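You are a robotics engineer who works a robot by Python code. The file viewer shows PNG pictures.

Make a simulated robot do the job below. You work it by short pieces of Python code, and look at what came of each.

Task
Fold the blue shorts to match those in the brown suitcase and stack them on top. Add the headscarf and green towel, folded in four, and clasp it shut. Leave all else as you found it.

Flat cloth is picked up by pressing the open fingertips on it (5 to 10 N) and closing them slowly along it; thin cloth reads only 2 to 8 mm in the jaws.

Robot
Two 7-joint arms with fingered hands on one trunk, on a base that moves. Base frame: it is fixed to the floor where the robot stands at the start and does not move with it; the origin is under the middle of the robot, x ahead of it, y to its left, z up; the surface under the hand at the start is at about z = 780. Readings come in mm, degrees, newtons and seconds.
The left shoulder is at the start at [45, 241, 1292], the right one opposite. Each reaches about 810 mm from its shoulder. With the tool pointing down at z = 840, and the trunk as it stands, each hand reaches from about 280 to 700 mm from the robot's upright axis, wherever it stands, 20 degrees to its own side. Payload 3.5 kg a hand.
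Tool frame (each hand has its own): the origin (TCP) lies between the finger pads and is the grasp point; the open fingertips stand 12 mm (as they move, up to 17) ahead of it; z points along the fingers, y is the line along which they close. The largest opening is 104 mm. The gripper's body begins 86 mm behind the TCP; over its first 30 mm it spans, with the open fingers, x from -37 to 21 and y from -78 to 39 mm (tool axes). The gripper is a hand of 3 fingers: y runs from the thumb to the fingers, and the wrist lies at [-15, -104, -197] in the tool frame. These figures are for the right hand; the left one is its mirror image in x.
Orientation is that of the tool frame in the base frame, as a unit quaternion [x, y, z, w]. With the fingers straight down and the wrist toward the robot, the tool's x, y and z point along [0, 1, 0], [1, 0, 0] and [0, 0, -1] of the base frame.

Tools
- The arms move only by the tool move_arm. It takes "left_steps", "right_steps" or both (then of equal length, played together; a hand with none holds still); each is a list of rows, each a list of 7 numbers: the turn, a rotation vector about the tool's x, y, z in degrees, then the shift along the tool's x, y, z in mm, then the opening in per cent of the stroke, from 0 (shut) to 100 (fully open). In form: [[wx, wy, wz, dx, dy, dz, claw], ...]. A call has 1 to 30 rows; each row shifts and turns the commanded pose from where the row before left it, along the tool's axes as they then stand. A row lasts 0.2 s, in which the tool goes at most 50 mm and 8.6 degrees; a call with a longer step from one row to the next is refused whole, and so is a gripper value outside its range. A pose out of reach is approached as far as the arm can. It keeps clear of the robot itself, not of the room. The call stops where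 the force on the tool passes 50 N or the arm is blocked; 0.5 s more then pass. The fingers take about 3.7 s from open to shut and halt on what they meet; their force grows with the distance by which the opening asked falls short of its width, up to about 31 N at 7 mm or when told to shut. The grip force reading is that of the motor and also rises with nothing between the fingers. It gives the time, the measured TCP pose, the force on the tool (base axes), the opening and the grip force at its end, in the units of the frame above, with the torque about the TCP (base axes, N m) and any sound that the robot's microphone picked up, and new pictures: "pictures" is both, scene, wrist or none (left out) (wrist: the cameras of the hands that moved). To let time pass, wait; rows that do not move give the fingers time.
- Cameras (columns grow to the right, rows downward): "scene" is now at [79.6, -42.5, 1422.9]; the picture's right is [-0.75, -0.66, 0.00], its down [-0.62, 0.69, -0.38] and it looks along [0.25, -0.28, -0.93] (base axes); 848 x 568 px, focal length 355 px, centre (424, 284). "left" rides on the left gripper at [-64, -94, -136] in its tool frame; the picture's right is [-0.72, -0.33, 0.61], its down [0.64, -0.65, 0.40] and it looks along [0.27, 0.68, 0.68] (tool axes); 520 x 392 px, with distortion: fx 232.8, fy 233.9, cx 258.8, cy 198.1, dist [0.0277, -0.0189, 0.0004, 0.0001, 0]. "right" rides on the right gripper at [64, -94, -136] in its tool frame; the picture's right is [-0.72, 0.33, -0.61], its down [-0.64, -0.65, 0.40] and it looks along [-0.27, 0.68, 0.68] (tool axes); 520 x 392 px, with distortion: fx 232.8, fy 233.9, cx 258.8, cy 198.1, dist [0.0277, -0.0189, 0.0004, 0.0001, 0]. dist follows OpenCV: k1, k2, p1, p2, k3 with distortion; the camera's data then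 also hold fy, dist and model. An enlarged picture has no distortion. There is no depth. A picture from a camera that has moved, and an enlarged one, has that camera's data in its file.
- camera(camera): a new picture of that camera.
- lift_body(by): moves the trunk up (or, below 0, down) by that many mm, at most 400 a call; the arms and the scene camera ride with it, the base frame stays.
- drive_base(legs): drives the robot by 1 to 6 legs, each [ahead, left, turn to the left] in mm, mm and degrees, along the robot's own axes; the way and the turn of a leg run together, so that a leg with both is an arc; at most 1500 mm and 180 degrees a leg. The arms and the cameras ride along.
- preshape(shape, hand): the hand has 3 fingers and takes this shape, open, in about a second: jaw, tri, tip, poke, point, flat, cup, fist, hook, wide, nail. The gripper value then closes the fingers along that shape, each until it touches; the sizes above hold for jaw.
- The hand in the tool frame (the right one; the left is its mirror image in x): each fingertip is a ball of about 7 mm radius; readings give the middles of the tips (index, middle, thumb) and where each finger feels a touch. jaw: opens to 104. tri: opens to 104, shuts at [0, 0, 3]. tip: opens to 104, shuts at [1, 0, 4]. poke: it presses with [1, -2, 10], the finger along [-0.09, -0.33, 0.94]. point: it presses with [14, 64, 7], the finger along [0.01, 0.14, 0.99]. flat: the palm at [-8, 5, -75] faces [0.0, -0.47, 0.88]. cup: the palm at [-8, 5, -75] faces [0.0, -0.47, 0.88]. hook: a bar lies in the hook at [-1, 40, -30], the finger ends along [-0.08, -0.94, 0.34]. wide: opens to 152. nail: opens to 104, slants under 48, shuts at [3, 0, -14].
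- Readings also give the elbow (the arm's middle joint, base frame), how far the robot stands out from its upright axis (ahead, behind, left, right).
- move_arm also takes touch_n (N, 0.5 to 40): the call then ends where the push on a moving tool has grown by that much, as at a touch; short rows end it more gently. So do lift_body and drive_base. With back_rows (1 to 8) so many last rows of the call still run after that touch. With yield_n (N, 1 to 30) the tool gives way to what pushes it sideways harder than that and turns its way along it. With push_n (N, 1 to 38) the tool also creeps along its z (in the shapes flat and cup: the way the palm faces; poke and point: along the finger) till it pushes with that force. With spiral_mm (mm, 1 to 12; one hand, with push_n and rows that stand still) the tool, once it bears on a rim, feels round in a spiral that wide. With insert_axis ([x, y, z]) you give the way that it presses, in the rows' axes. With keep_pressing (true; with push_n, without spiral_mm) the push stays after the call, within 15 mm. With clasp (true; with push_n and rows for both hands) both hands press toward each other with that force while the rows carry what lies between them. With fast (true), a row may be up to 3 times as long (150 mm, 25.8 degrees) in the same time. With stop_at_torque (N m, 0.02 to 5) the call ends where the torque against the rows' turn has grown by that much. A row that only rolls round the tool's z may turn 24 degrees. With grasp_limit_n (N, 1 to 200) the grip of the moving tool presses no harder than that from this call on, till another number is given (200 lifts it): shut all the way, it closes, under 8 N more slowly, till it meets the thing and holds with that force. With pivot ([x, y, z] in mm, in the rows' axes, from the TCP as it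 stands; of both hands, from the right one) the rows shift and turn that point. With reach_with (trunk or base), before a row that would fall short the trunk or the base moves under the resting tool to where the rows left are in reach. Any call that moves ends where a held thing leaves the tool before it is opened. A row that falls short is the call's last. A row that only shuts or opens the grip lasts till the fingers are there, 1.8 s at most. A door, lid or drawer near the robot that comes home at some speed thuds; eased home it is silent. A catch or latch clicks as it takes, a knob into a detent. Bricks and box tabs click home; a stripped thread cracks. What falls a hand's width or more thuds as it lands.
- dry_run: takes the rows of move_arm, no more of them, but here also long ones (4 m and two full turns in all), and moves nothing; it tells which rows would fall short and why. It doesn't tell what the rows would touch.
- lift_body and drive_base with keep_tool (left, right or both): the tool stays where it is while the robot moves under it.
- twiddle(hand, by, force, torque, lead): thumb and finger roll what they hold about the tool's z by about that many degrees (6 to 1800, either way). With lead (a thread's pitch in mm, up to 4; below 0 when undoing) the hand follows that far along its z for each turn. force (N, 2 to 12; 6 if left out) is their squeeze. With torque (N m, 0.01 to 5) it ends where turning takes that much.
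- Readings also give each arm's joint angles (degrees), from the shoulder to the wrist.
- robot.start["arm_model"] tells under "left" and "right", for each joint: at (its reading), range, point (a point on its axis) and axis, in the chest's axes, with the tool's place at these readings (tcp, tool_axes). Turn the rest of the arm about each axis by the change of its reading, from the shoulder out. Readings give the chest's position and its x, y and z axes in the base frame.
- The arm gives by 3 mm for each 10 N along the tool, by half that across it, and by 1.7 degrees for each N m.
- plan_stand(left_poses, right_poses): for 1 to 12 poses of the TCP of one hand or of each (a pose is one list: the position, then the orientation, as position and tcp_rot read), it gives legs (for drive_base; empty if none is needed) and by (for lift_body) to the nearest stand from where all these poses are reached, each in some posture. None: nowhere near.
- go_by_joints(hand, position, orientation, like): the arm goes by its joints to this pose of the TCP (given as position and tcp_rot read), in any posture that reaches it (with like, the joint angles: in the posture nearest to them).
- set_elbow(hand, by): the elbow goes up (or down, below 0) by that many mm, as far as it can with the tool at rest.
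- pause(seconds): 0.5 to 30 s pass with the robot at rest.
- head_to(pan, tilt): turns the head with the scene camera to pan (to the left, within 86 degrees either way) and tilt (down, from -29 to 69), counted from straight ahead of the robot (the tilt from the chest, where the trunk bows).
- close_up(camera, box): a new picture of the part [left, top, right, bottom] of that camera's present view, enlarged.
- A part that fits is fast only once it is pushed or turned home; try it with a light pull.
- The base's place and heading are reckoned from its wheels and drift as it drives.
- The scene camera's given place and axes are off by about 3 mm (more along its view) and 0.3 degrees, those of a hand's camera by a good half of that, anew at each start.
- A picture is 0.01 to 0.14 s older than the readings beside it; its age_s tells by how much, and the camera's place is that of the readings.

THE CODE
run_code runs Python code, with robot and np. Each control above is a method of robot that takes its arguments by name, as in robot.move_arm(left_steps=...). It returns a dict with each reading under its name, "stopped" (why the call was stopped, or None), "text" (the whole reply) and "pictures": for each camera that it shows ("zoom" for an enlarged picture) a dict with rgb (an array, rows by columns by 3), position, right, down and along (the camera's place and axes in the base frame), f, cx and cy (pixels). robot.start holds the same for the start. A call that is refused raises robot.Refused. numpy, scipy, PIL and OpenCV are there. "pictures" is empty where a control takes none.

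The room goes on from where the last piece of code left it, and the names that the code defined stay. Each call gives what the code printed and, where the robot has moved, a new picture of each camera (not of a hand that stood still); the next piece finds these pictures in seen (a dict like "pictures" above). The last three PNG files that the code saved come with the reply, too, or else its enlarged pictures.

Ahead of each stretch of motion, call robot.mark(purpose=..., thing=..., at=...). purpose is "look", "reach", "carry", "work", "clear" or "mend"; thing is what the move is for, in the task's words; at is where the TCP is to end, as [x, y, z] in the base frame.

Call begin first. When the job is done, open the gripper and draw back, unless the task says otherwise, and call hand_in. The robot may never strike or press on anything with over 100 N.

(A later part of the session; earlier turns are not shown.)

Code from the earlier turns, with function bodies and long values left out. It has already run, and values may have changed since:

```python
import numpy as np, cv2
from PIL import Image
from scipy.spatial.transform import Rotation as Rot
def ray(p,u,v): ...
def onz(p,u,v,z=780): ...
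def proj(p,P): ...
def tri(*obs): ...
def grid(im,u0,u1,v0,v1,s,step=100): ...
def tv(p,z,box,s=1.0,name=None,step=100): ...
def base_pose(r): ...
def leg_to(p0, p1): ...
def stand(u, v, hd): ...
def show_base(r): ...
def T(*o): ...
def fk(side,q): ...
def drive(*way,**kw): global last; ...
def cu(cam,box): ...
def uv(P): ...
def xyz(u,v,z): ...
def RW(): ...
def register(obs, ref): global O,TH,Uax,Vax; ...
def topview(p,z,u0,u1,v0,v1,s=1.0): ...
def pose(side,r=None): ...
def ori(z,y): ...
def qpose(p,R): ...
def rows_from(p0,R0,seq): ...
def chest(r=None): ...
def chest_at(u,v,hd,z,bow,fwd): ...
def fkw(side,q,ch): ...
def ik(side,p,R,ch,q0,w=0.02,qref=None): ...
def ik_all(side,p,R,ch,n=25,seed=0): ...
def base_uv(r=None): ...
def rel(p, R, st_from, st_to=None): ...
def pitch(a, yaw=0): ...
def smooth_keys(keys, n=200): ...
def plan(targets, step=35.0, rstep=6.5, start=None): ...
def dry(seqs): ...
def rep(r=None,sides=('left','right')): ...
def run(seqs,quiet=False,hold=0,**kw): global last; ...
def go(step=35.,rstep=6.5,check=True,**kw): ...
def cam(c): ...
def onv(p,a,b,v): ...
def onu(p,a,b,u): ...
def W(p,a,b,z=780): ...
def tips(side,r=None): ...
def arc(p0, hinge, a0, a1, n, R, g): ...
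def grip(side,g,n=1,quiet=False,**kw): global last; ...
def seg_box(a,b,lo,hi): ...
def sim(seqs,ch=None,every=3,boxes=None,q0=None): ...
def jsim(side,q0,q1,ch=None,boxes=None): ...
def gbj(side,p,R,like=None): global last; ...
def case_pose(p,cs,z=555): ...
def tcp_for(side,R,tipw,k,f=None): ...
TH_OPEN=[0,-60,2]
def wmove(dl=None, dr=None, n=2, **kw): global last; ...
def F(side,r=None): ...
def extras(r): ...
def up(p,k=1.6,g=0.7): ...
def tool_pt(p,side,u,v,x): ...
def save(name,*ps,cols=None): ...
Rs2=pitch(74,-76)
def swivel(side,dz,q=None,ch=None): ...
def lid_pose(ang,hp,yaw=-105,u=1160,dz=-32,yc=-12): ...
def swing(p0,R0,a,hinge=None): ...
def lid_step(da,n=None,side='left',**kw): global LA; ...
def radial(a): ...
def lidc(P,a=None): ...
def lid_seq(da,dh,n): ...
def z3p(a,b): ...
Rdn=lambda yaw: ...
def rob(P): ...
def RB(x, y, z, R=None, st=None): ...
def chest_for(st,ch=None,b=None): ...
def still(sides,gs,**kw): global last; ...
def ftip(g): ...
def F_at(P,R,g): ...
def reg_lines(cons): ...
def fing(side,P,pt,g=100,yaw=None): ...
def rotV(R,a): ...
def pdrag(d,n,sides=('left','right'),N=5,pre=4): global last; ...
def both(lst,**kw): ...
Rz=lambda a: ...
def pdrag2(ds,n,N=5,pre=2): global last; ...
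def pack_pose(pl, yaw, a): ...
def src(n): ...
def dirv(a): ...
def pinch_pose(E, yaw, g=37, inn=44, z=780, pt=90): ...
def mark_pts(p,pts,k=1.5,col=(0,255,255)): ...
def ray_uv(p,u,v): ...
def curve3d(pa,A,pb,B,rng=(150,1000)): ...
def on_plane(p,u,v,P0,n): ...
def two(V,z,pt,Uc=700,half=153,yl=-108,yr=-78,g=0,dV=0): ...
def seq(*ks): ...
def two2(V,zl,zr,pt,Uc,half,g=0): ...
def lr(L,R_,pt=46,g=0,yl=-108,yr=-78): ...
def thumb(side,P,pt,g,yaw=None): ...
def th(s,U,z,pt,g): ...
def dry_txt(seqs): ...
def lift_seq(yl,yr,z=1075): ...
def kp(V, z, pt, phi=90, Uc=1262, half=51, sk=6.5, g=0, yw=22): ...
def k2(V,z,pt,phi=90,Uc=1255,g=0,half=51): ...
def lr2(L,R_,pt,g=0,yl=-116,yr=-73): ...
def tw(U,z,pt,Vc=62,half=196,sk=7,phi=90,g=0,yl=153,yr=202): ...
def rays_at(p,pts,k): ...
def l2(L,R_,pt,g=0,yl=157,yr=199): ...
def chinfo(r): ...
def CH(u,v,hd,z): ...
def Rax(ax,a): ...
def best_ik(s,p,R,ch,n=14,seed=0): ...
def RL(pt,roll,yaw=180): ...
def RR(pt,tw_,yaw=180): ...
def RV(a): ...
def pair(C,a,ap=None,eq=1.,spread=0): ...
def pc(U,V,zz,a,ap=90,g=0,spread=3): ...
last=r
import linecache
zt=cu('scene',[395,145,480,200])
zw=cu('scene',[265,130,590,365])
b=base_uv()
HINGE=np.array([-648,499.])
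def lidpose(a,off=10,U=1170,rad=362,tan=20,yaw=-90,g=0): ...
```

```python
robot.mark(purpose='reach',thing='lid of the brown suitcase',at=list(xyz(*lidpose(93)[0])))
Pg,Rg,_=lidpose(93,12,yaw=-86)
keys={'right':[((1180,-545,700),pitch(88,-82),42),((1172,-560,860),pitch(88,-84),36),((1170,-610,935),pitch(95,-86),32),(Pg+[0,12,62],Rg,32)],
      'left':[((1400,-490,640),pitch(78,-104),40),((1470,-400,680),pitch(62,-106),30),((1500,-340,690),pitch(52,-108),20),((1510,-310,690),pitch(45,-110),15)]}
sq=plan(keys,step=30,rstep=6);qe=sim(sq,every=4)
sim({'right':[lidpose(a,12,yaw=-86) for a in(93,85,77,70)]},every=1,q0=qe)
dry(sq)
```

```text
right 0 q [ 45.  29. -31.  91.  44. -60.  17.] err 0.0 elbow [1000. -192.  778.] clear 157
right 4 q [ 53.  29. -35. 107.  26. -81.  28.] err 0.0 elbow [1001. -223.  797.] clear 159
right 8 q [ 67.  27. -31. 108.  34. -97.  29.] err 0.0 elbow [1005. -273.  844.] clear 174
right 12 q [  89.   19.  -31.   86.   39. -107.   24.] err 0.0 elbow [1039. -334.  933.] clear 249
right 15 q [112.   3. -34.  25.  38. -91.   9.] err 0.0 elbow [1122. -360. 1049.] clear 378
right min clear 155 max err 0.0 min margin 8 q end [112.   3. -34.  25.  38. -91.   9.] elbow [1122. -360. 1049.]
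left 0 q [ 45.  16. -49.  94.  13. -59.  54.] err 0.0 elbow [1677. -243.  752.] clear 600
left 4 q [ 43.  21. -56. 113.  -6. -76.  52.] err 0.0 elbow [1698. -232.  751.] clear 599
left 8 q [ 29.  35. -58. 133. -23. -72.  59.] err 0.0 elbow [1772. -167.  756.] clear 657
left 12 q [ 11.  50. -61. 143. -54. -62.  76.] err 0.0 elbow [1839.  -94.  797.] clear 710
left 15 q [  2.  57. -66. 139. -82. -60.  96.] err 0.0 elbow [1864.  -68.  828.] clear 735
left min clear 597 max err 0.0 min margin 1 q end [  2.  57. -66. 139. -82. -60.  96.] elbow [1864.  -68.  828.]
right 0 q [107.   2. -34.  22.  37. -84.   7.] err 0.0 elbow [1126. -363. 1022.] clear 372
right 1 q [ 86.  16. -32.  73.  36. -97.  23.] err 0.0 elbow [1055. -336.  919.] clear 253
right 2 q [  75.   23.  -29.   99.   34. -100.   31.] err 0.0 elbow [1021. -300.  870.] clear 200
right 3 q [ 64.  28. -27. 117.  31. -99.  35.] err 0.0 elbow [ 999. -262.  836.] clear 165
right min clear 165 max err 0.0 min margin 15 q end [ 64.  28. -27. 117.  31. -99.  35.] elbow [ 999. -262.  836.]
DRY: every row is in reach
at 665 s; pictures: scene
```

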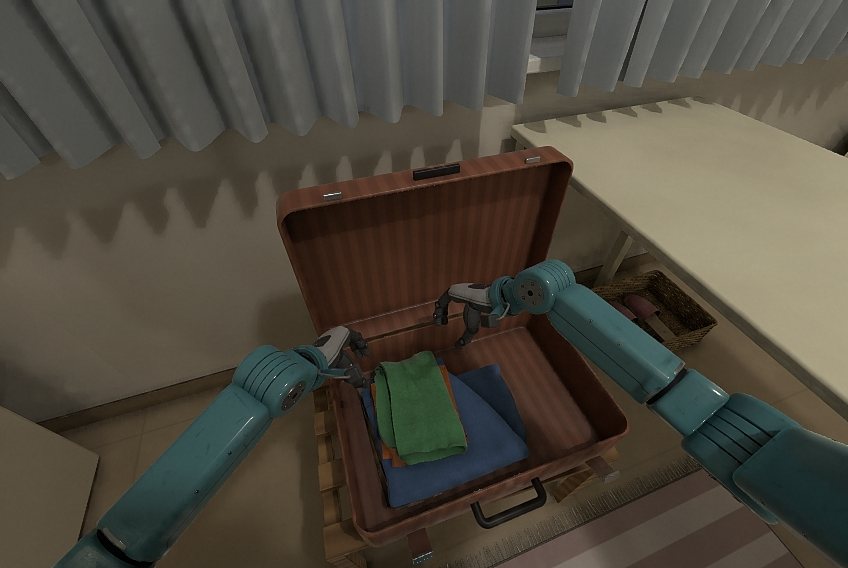

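```python
keys['left']=[((1395,-515,620),pitch(84,-102),44),((1470,-480,645),pitch(72,-103),40),((1520,-455,650),pitch(64,-104),40),((1535,-445,650),pitch(60,-105),40)]
keys['right'][-1]=(Pg+[0,22,58],lidpose(90,12,yaw=-86)[1],32)
sq=plan(keys,step=30,rstep=6);qe=sim(sq,every=0)
if dry(sq):
    r=run(sq,hold=1)
    zt=cu('scene',[385,115,505,195]);pr=cam('right')
    Image.fromarray(up(zt,1.3,0.45)).save('a.png');Image.fromarray(up(pr,2,0.45)).save('b.png');print(tips('right'))
```

```text
right min clear 155 max err 0.0 min margin 8 q end [103.   9. -33.  46.  38. -96.  15.] elbow [1092. -359. 1003.]
left min clear 586 max err 0.0 min margin 14 q end [ 19.  51. -49. 130. -31. -52.  73.] elbow [1840. -129.  802.]
DRY: every row is in reach
right p [1171.  -662.8  918.4] z [ 0.07  0.2  -0.98] y [ 0.02 -0.98 -0.2 ] F [ 0.2 -0.7 -1. ] open 33.6 grip 0.0 elb [1089. -358. 1001.] q [103.   9. -34.  48.  38. -97.  16.]
left p [1535.2 -445.1  650.1] z [-0.13 -0.48 -0.87] y [-0.23 -0.84  0.5 ] F [1.3 0.4 0.2] open 40.6 grip 0.1 elb [1841. -131.  803.] q [ 20.  51. -49. 130. -31. -52.  73.]
t 668.0 stopped None {"left joints allow a turn about the tool's z of": [90.0, -100.0], "right joints allow a turn about the tool's z of": [50.0, -30.0], 'stops so far': 1}
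[[1177.5 -685.3  909.9]
 [1161.3 -685.8  909.5]
 [1171.6 -638.3  920.3]]
at 668 s; pictures: scene, right, left, a.png, b.png
```

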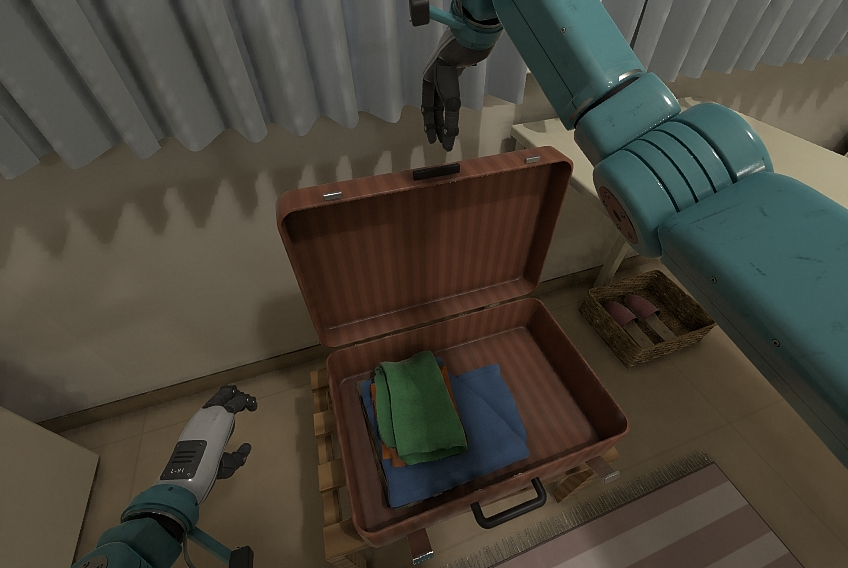

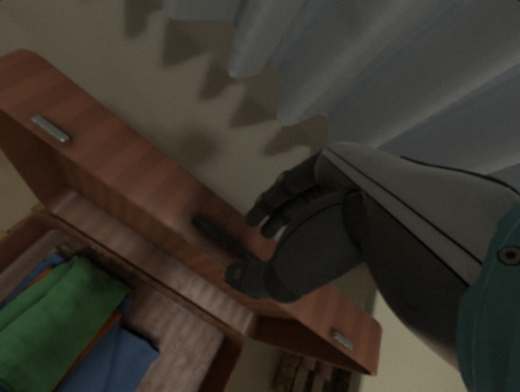

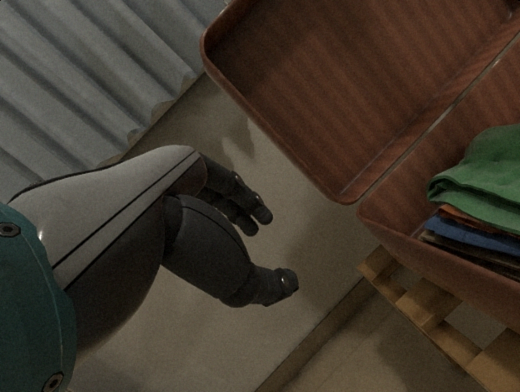

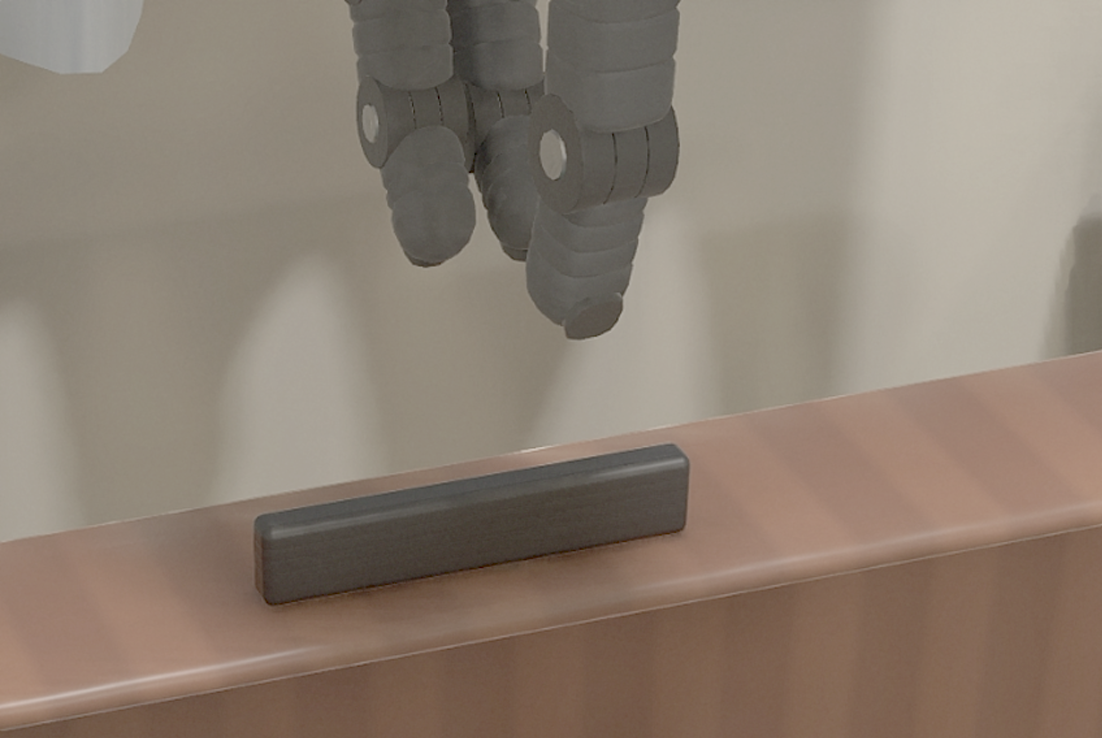

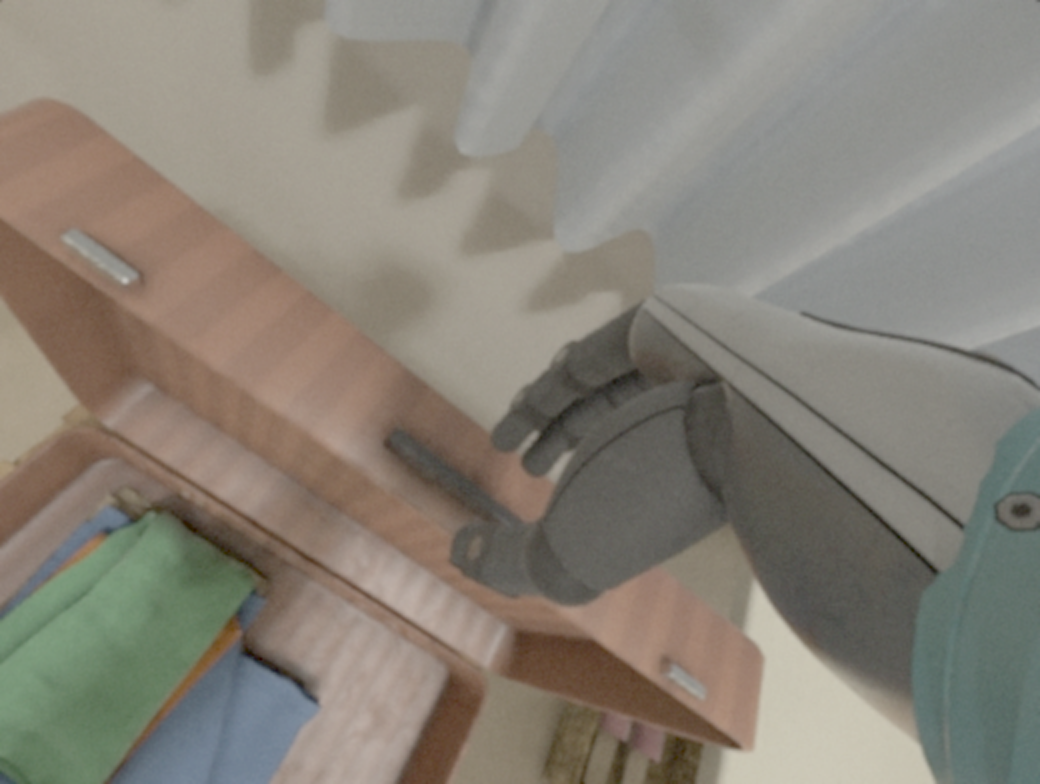

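```python
zr=cu('right',[165,195,275,278]);pl=cam('left')
zh=cu('left',[320,150,410,250]);zsh=cu('scene',[305,320,365,365])
save('a.png',up(zr,1.7,0.4),up(zh,1.7,0.4));Image.fromarray(up(zsh,1.2,0.45)).save('b.png')
print('tab top left near',T((zt,268/1.3,532/1.3),(pr,388/2,441/2)))
print('keeper L',T((zw,262/1.5,238/1.5),(pr,62/2,238/2)),T((zw,326/1.5,228/1.5),(pr,129/2,283/2)))
print('keeper R',T((zw,992/1.5,106/1.5),(pr,666/2,670/2)),T((zw,1043/1.5,99/1.5),(pr,700/2,697/2)))
```

```text
tab top left near (array([1212.1, -667.2,  874.6]), [1.6, 1.6])
keeper L (array([1354.7, -658.5,  865.4]), [2.5, 2.5]) (array([1328.4, -660. ,  864.4]), [2.2, 2.2])
keeper R (array([1021.2, -661. ,  868. ]), [2.4, 2.4]) (array([ 994.1, -660.5,  867.4]), [2.2, 2.2])
at 668 s; pictures: v197_a.png, b.png
```

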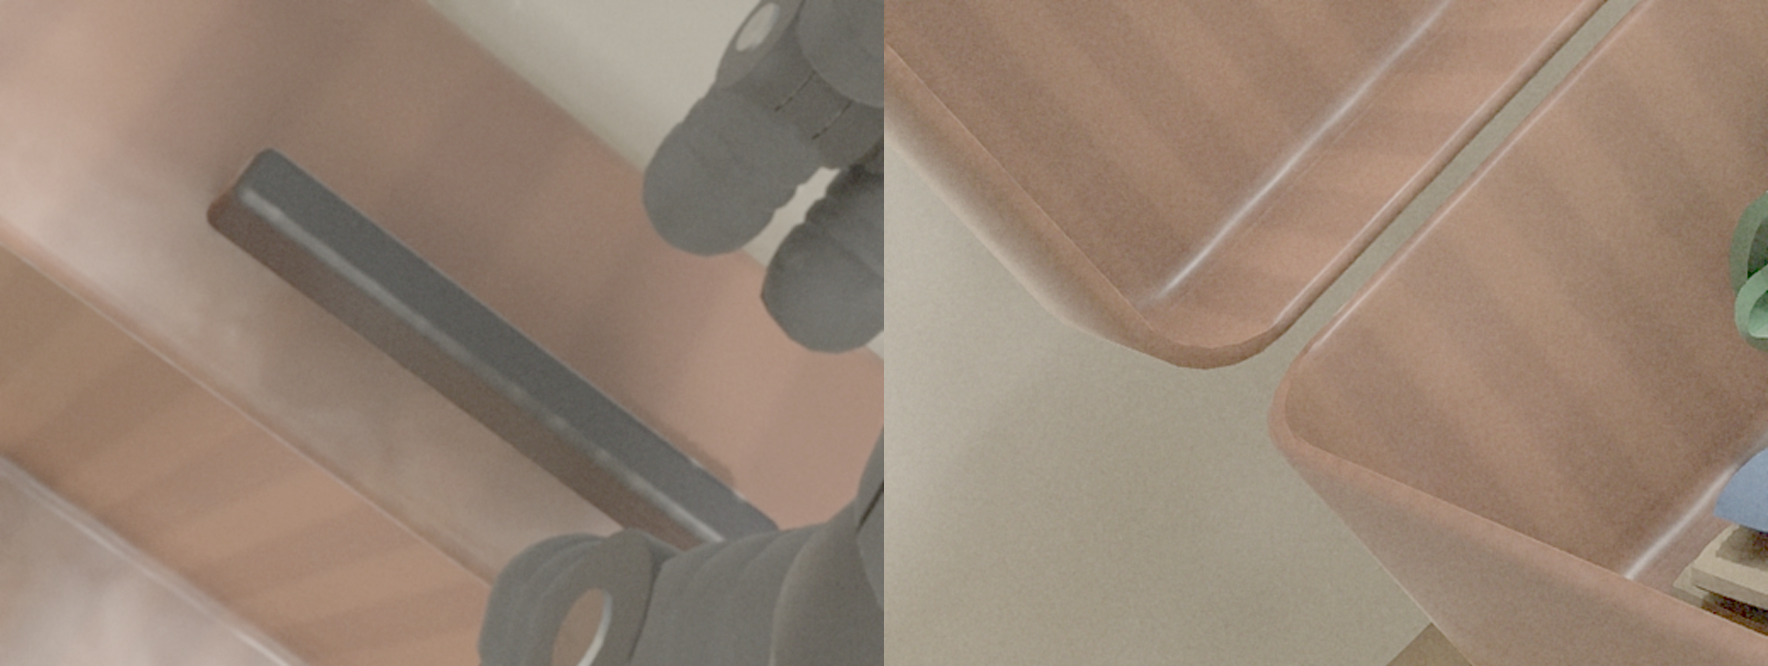

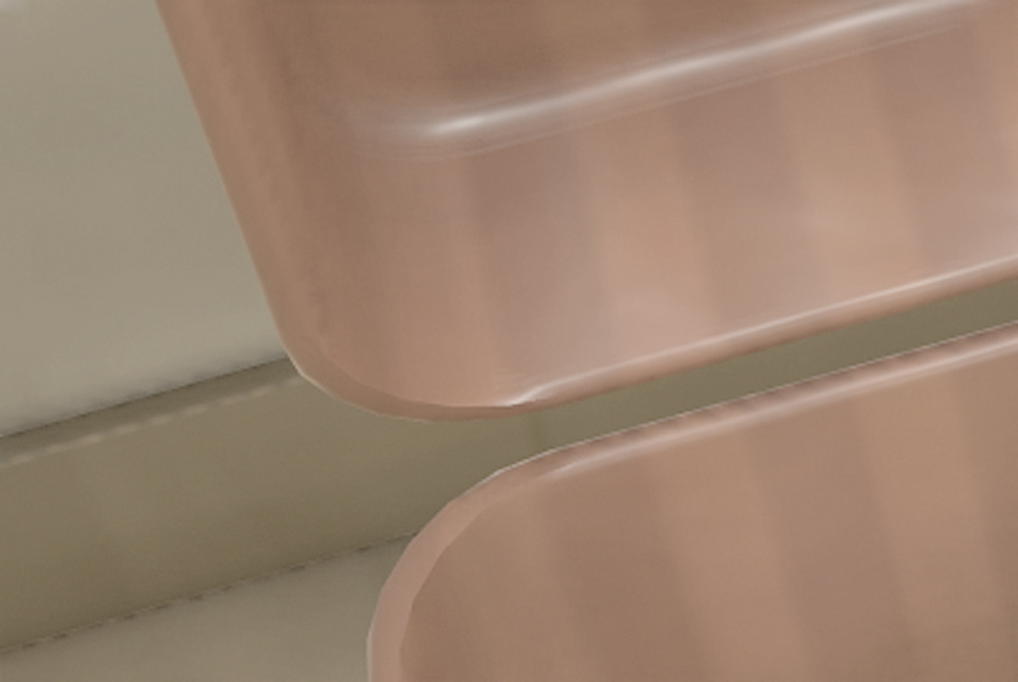

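```python
zs_=cu('scene',[320,290,640,560])
a=up(tv(zs_,499,(1100,1460,-680,-240),2.0,None,step=20),1,0.5)
Image.fromarray(a).save('a.png')
# gap lines at the hinge: intersect the sight planes of two cameras
def plane(p,a,b):
    o,d1=ray_uv(p,*a);_,d2=ray_uv(p,*b);n=np.cross(d1,d2);return n/np.linalg.norm(n),o
def meet(pls,U):
    A=np.array([n[1:] for n,o in pls]);bb=np.array([n@o-n[0]*U for n,o in pls]);return np.linalg.lstsq(A,bb,rcond=None)[0]
k=1.7
print('base back rim top',meet([plane(zh,((1345-884)/k,303/k),((1645-884)/k,2/k)),plane(zsh,(560/1.2,448/1.2),(1015/1.2,322/1.2))],1360))
print('lid back rim',meet([plane(zh,((1300-884)/k,320/k),((1608-884)/k,2/k)),plane(zsh,(560/1.2,405/1.2),(1015/1.2,279/1.2))],1360))
```

```text
base back rim top [-642.8  496.5]
lid back rim [-648.   499.6]
at 668 s; pictures: a.png
```

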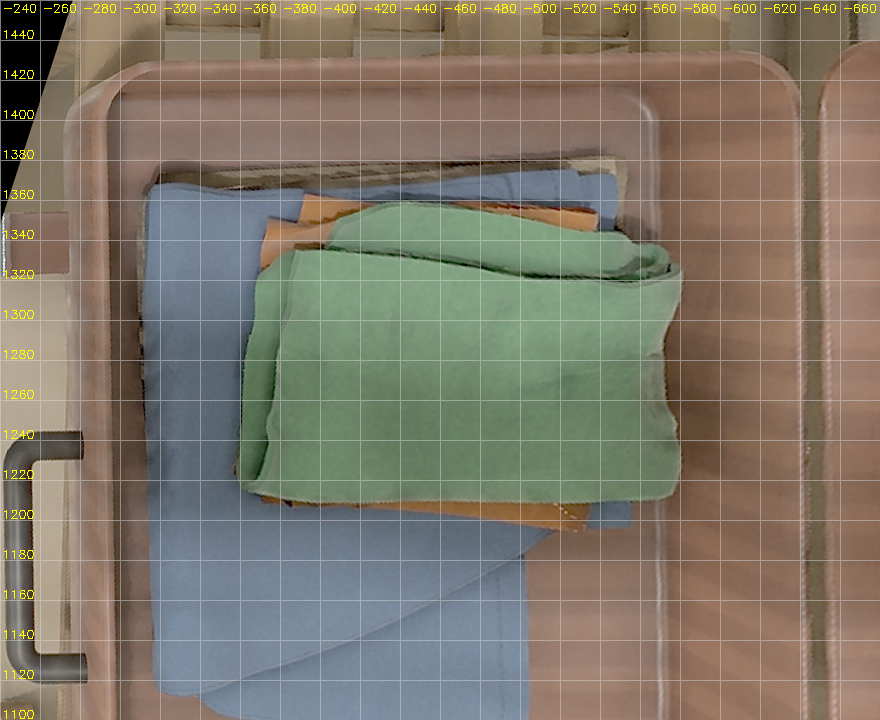

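```python
Rg=Rot.from_euler('x',90,degrees=True).as_matrix()@pitch(10,-90)
Rg=Rot.from_euler('z',0.5,degrees=True).as_matrix()@Rg
r=go(right=[((1173,-669,895),Rg,24),((1173,-670.5,878),Rg,20)],step=10,rstep=3)
r=go(right=[((1173,-670.5,864),Rg,20)],step=2.5,touch_n=3,check=False);print(tips('right'),r.get('right_touch'))
zr=cu('right',[190,195,320,295]);zt=cu('scene',[395,130,485,195])
save('a.png',up(zr,1.45,0.4),up(zt,1.0,0.45))
```

```text
DRY: every row is in reach
right p [1173.1 -670.9  877.4] z [ 0.    0.18 -0.98] y [ 0.01 -0.98 -0.18] F [ 0.2 -0.4  0. ] open 23.2 grip 11.7 elb [1091. -356.  974.] q [ 98.   9. -36.  51.  35. -93.  17.]
t 669.5 stopped None {"right joints allow a turn about the tool's z of": [50.0, -40.0], 'stops so far': 1}
right p [1173.  -670.4  865.7] z [-0.    0.17 -0.99] y [ 0.01 -0.99 -0.17] F [-0.  -0.7  2.1] open 19.7 grip 0.1 elb [1088. -354.  964.] q [ 96.  10. -36.  53.  35. -92.  17.]
t 671.3 stopped None {'right_touch': [[9.9, 16.9, 12.6], None, None], "right joints allow a turn about the tool's z of": [50.0, -40.0], 'stops so far': 1}
[[1179.7 -686.4  858.6]
 [1161.6 -686.8  858.1]
 [1173.3 -652.4  865.3]] [[9.9, 16.9, 12.6], None, None]
at 671 s; pictures: scene, right, v198_a.png
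```

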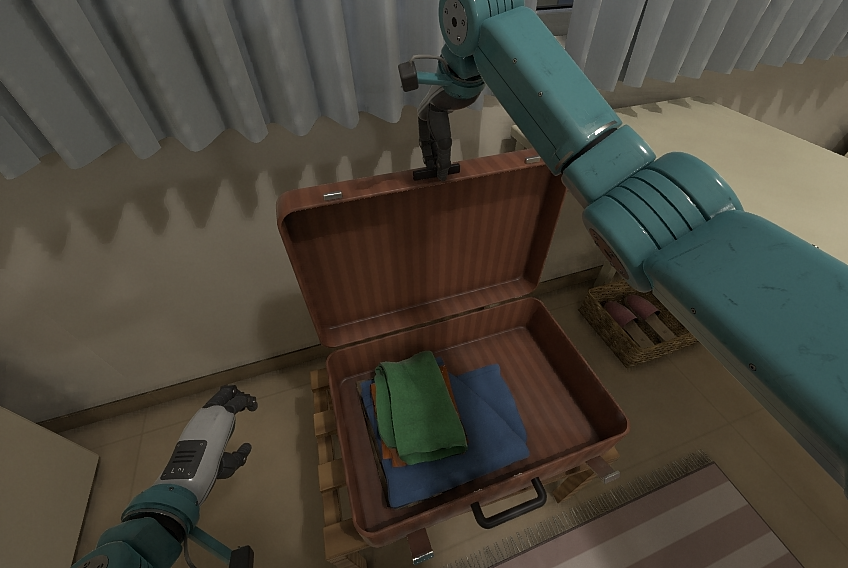

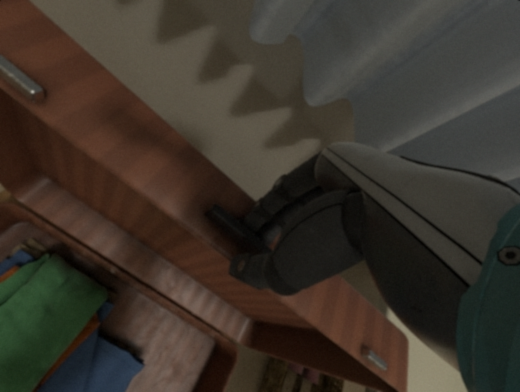

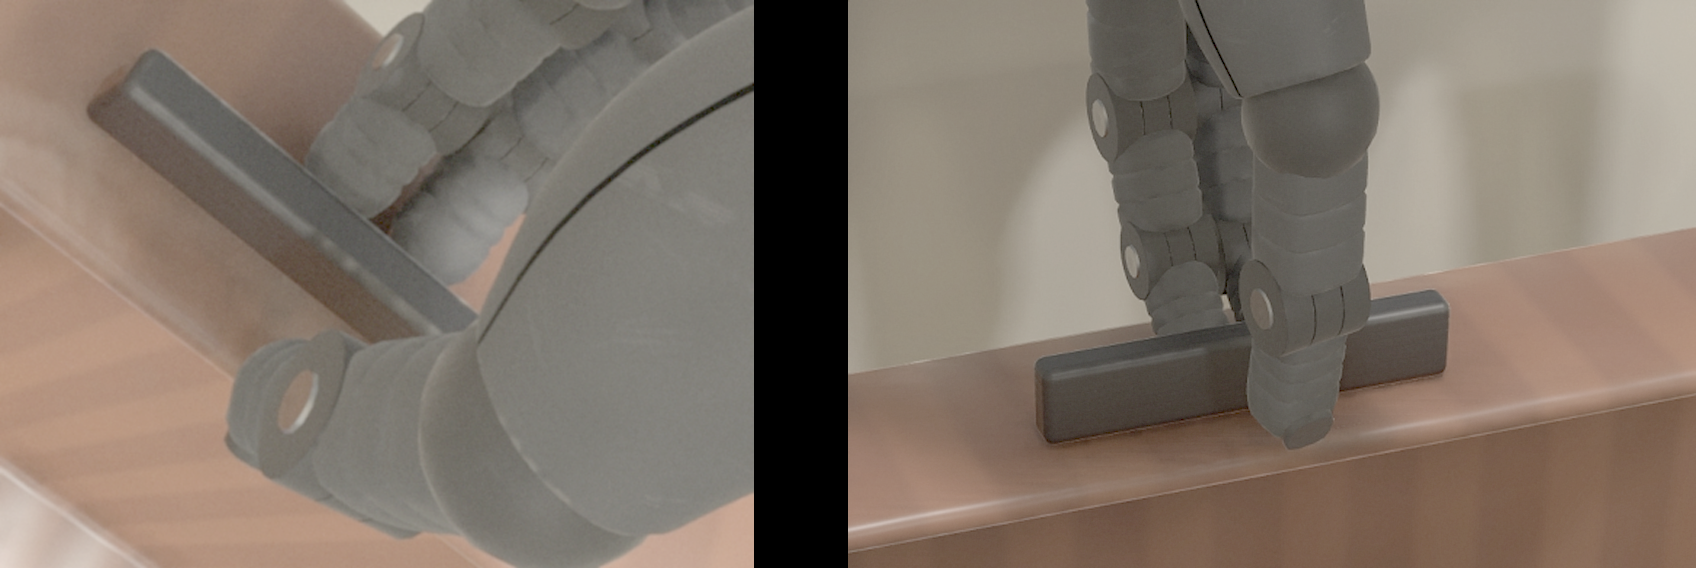

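```python
tp=tips('right')
Image.fromarray(mark_pts(zt,list(tp)+[(1212,-667,874.6),(1212,-667,868),(1212,-667,853)],k=1.5)).save('a.png')
Image.fromarray(mark_pts(zr,list(tp)+[(1212,-667,874.6),(1212,-667,868),(1212,-667,853)],k=2.0)).save('b.png')
print(T((zr,128/1.45,85/1.45),(zt,1045-848,377)),T((zr,92/1.45,112/1.45),(zt,1047-848,442)))
```

```text
(array([1212.7, -668.4,  873.5]), [1.3, 1.3]) (array([1212.3, -668.9,  860.1]), [1.4, 1.4])
at 671 s; pictures: a.png, b.png
```

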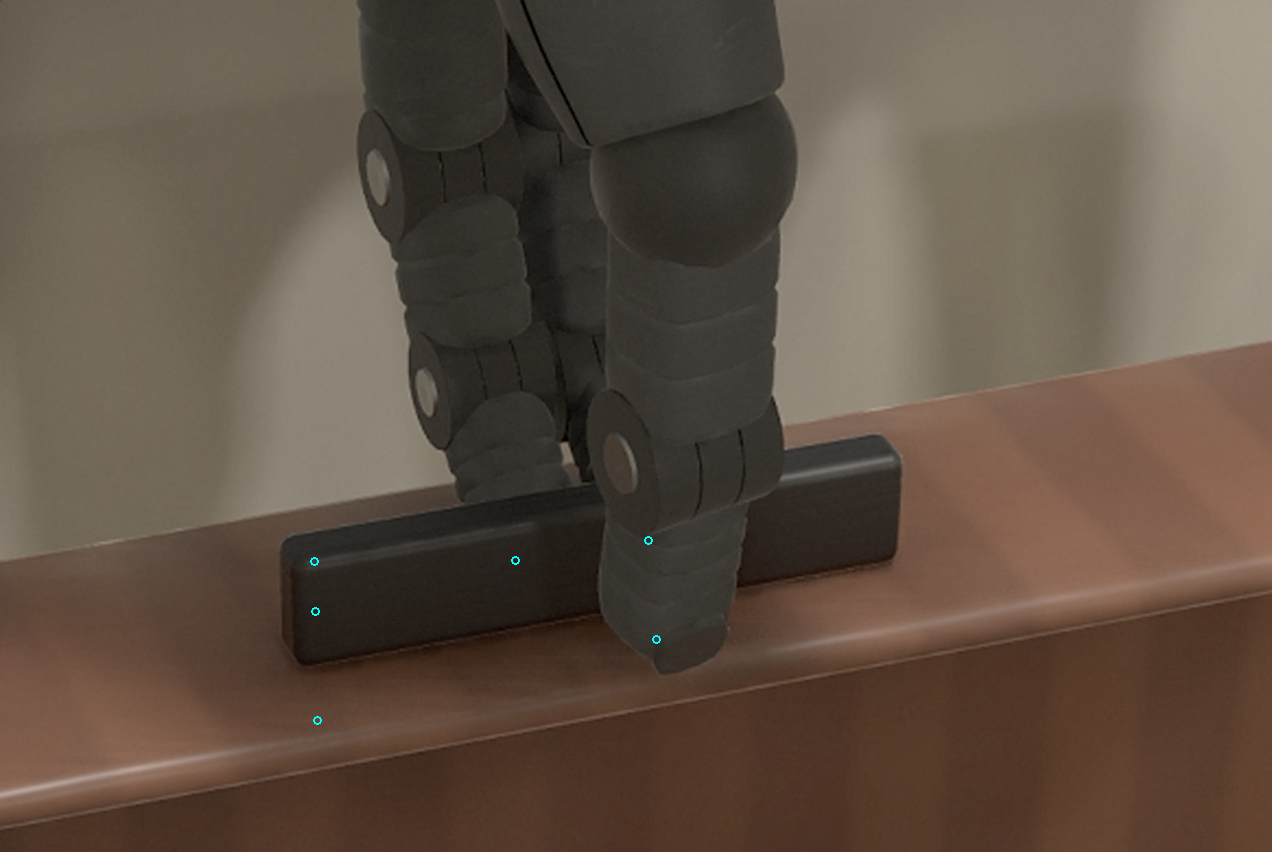

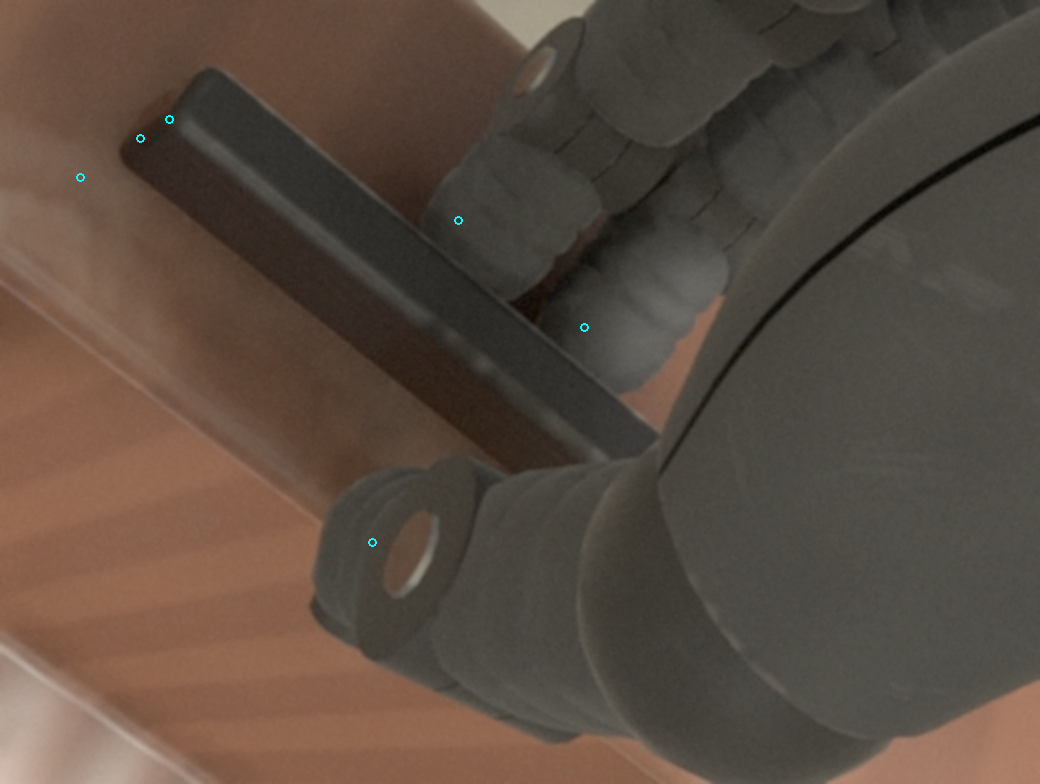

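```python
Rg=Rot.from_euler('z',0.5,degrees=True).as_matrix()@Rot.from_euler('x',90,degrees=True).as_matrix()@pitch(3,-90)
sq=plan({'right':[((1173,-671,867.8),Rg,16)]},step=3,rstep=3)
if dry(sq):
    r=run(sq,grasp_limit_n=16)
    r=still(('right',),[6,0,0,0]);rep(r,('right',));print(tips('right'),r.get('right_touch'))
    zr=cu('right',[190,195,320,295]);zt=cu('scene',[395,130,485,195])
    save('a.png',up(zr,1.45,0.4),up(zt,1.0,0.45))
```

```text
DRY: every row is in reach
right p [1172.9 -670.4  866.2] z [-0.01  0.05 -1.  ] y [ 0.01 -1.   -0.05] F [ 0.4 -0.4 -0.4] open 15.4 grip 0.1 elb [1070. -346.  938.] q [ 91.  13. -36.  65.  33. -91.  21.]
t 672.5 stopped None {"right joints allow a turn about the tool's z of": [60.0, -50.0], 'stops so far': 1}
right p [1172.6 -671.2  865.6] z [-0.01  0.05 -1.  ] y [ 0.01 -1.   -0.05] F [-0.5 -3.  -0.6] open 10.4 grip 16.1 elb [1070. -346.  938.] q [ 91.  13. -36.  65.  33. -91.  21.]
t 673.8 stopped None {'left_mean force': [1.4, -0.37, 0.22], 'right_mean force': [-0.9, -1.78, -0.73], 'right_touch': [[6.8, 5.7, 4.1], [-10.9, 6.6, 2.9], [1.0, -2.5, 1.6]], "right joints allow a turn about the tool's z of": [60.0, -50.0], 'stops so far': 1}
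[[1179.4 -681.8  860.6]
 [1161.7 -682.3  862.5]
 [1173.9 -664.   865.3]] [[6.8, 5.7, 4.1], [-10.9, 6.6, 2.9], [1.0, -2.5, 1.6]]
at 674 s; pictures: scene, right, v199_a.png
```

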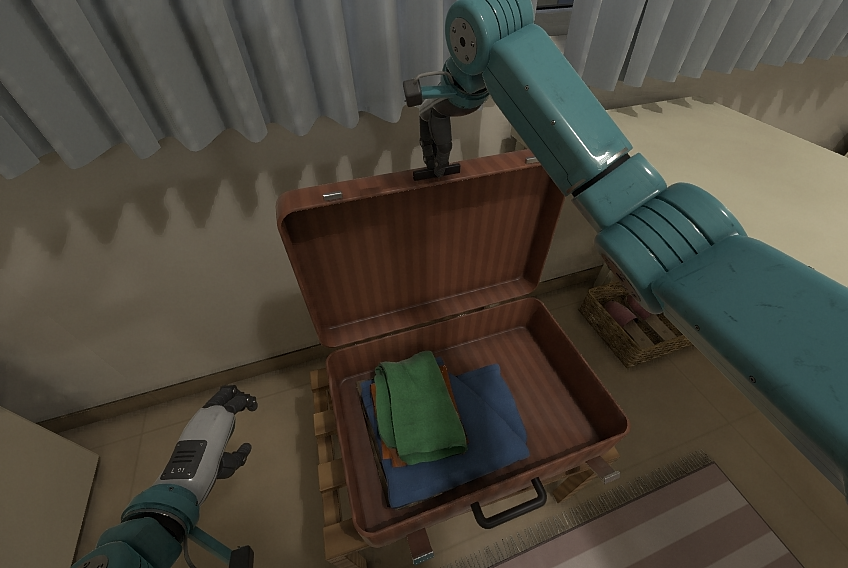

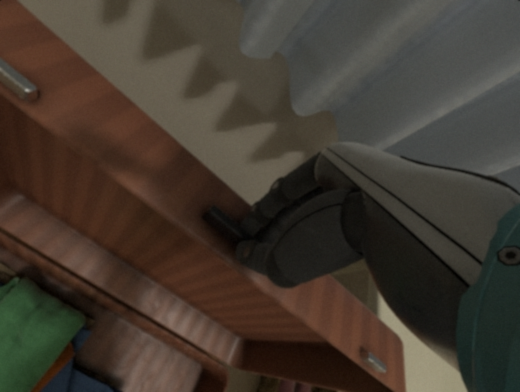

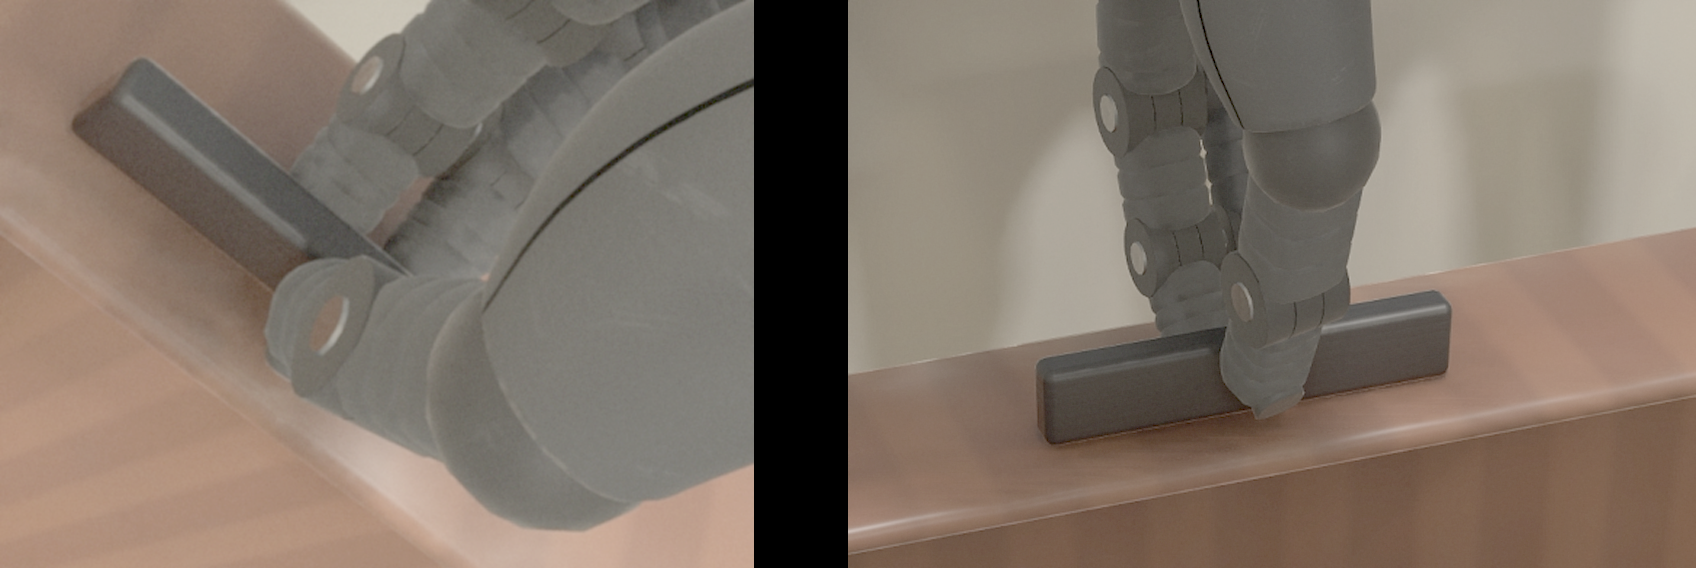

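```python
robot.mark(purpose='work',thing='lid of the brown suitcase',at=list(xyz(1170,-284,517)))
AXL=np.array([np.cos(np.radians(.6)),np.sin(np.radians(.6)),0]);HP=np.array([1172.6,-651.5,497.])
P90,R90=pose('right')
def lidp(a,dr=0,extra=0):
    M=Rax(AXL,a-90);P=HP+M@(P90-HP);rad=M@np.array([0,0,1.])
    return P+dr*rad,Rax(AXL,extra)@M@R90,0
def lidF(a):
    f=RW().T@np.array(last.get('right_mean force',last['right_ft_force']));f=RW().T@np.array(last['right_ft_force']) if 'right_mean force' not in last else f
    M=Rax(AXL,a-90);return dict(lat=round(f@AXL,1),rad=round(f@(M@[0,0,1.]),1),tan=round(f@(M@[0,-1.,0]),1))
sq={'right':[lidp(a) for a in(89,87.5,85.5,83,80,77,74,72,70.5,70)]}
if dry(sq):
    r=run(sq,hold=3);print(lidF(70),r.get('right_touch'))
    zr=cu('right',[190,195,320,295]);Image.fromarray(up(zr,1.6,0.4)).save('a.png')
```

```text
DRY: every row is in reach
right p [1171.1 -542.1  852.2] z [ 0.   -0.29 -0.96] y [-0.   -0.96  0.29] F [-2.5 -0.8  2.5] open 9.6 grip 15.9 elb [ 981. -251.  837.] q [ 63.  32. -33. 124.  23. -94.  41.]
t 676.5 stopped None {'left_mean force': [1.43, -0.35, 0.18], 'right_mean force': [-2.97, 0.54, 2.45], 'right_touch': [[6.9, 5.8, 2.5], [-11.2, 5.6, 3.0], [1.3, -1.2, 1.4]], "right joints allow a turn about the tool's z of": [30.0, -220.0], 'stops so far': 1}
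{'lat': np.float64(-2.9), 'rad': np.float64(2.0), 'tan': np.float64(1.6)} [[6.9, 5.8, 2.5], [-11.2, 5.6, 3.0], [1.3, -1.2, 1.4]]
at 677 s; pictures: scene, right, a.png
```

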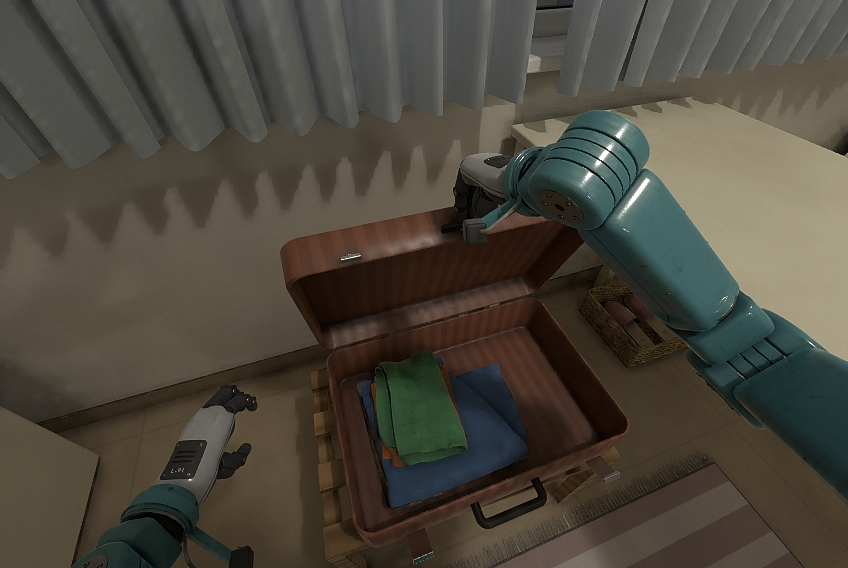

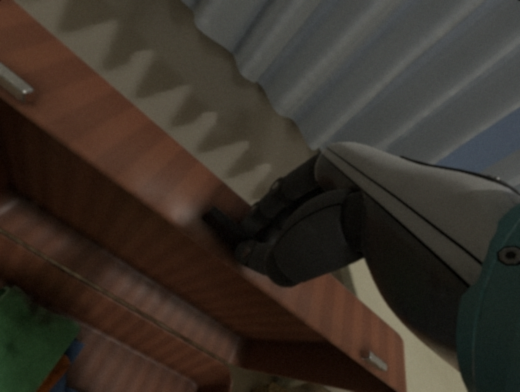

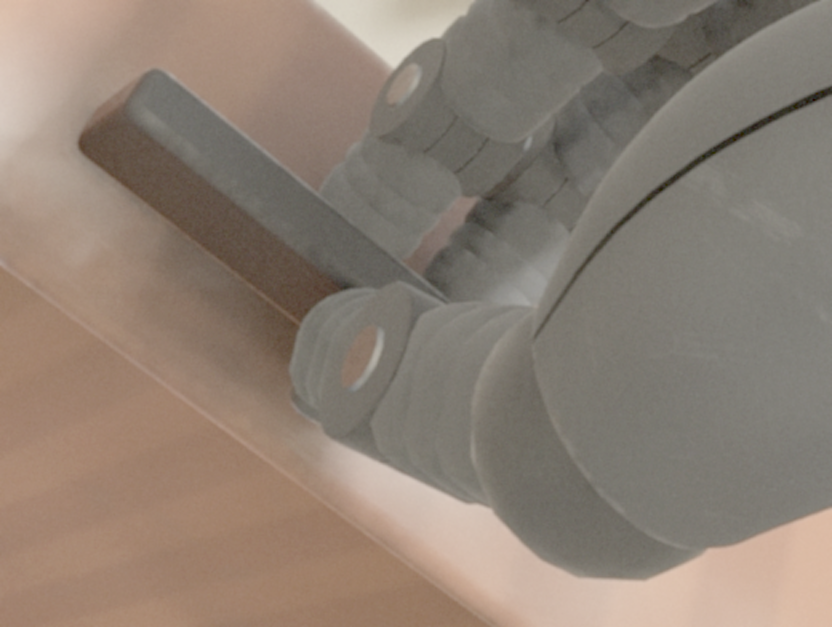

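```python
r=still(('right',),[15,15])
r=drive((1385,228,-94),keep_tool='right');rep(r)
r=robot.lift_body(by=-70,keep_tool='right');last=r;rep(r);print(chinfo(r),r.get('right_touch'))
zr=cu('right',[190,195,320,295]);Image.fromarray(up(zr,1.6,0.4)).save('a.png')
```

```text
base uv [1391.8  231.5] hd -94.0 stopped None
left p [1535.3 -274.3  649.9] z [-0.13 -0.48 -0.87] y [-0.22 -0.84  0.5 ] F [1.4 0.4 0.7] open 40.6 grip 0.1 elb [1841.   40.  803.] q [ 20.  51. -49. 130. -31. -52.  73.]
right p [1174.4 -540.3  850.8] z [ 0.   -0.29 -0.96] y [ 0.   -0.96  0.29] F [ 0.   0.4 -0.8] open 16.2 grip 0.0 elb [1051. -153.  891.] q [ 81.  17. -37.  76.  23. -71.  28.]
t 681.8 stopped None {'stops so far': 1}
left p [1535.6 -274.2  580.6] z [-0.13 -0.48 -0.87] y [-0.22 -0.84  0.5 ] F [1.7 0.5 0.3] open 40.6 grip 0.1 elb [1765.  129.  686.] q [ -1.  29. -20. 134. -20. -39.  38.]
right p [1174.4 -539.9  851.6] z [ 0.   -0.29 -0.96] y [ 0.   -0.96  0.29] F [-0.4 -0.4 -0.9] open 16.2 grip 0.0 elb [1041. -191.  843.] q [ 91.  18. -34.  85.  25. -84.  28.]
t 683.6 stopped None {'stops so far': 1}
(947, np.float64(24.7), 152, [-41.0, 714.0]) None
at 684 s; pictures: scene, right, left, a.png
```

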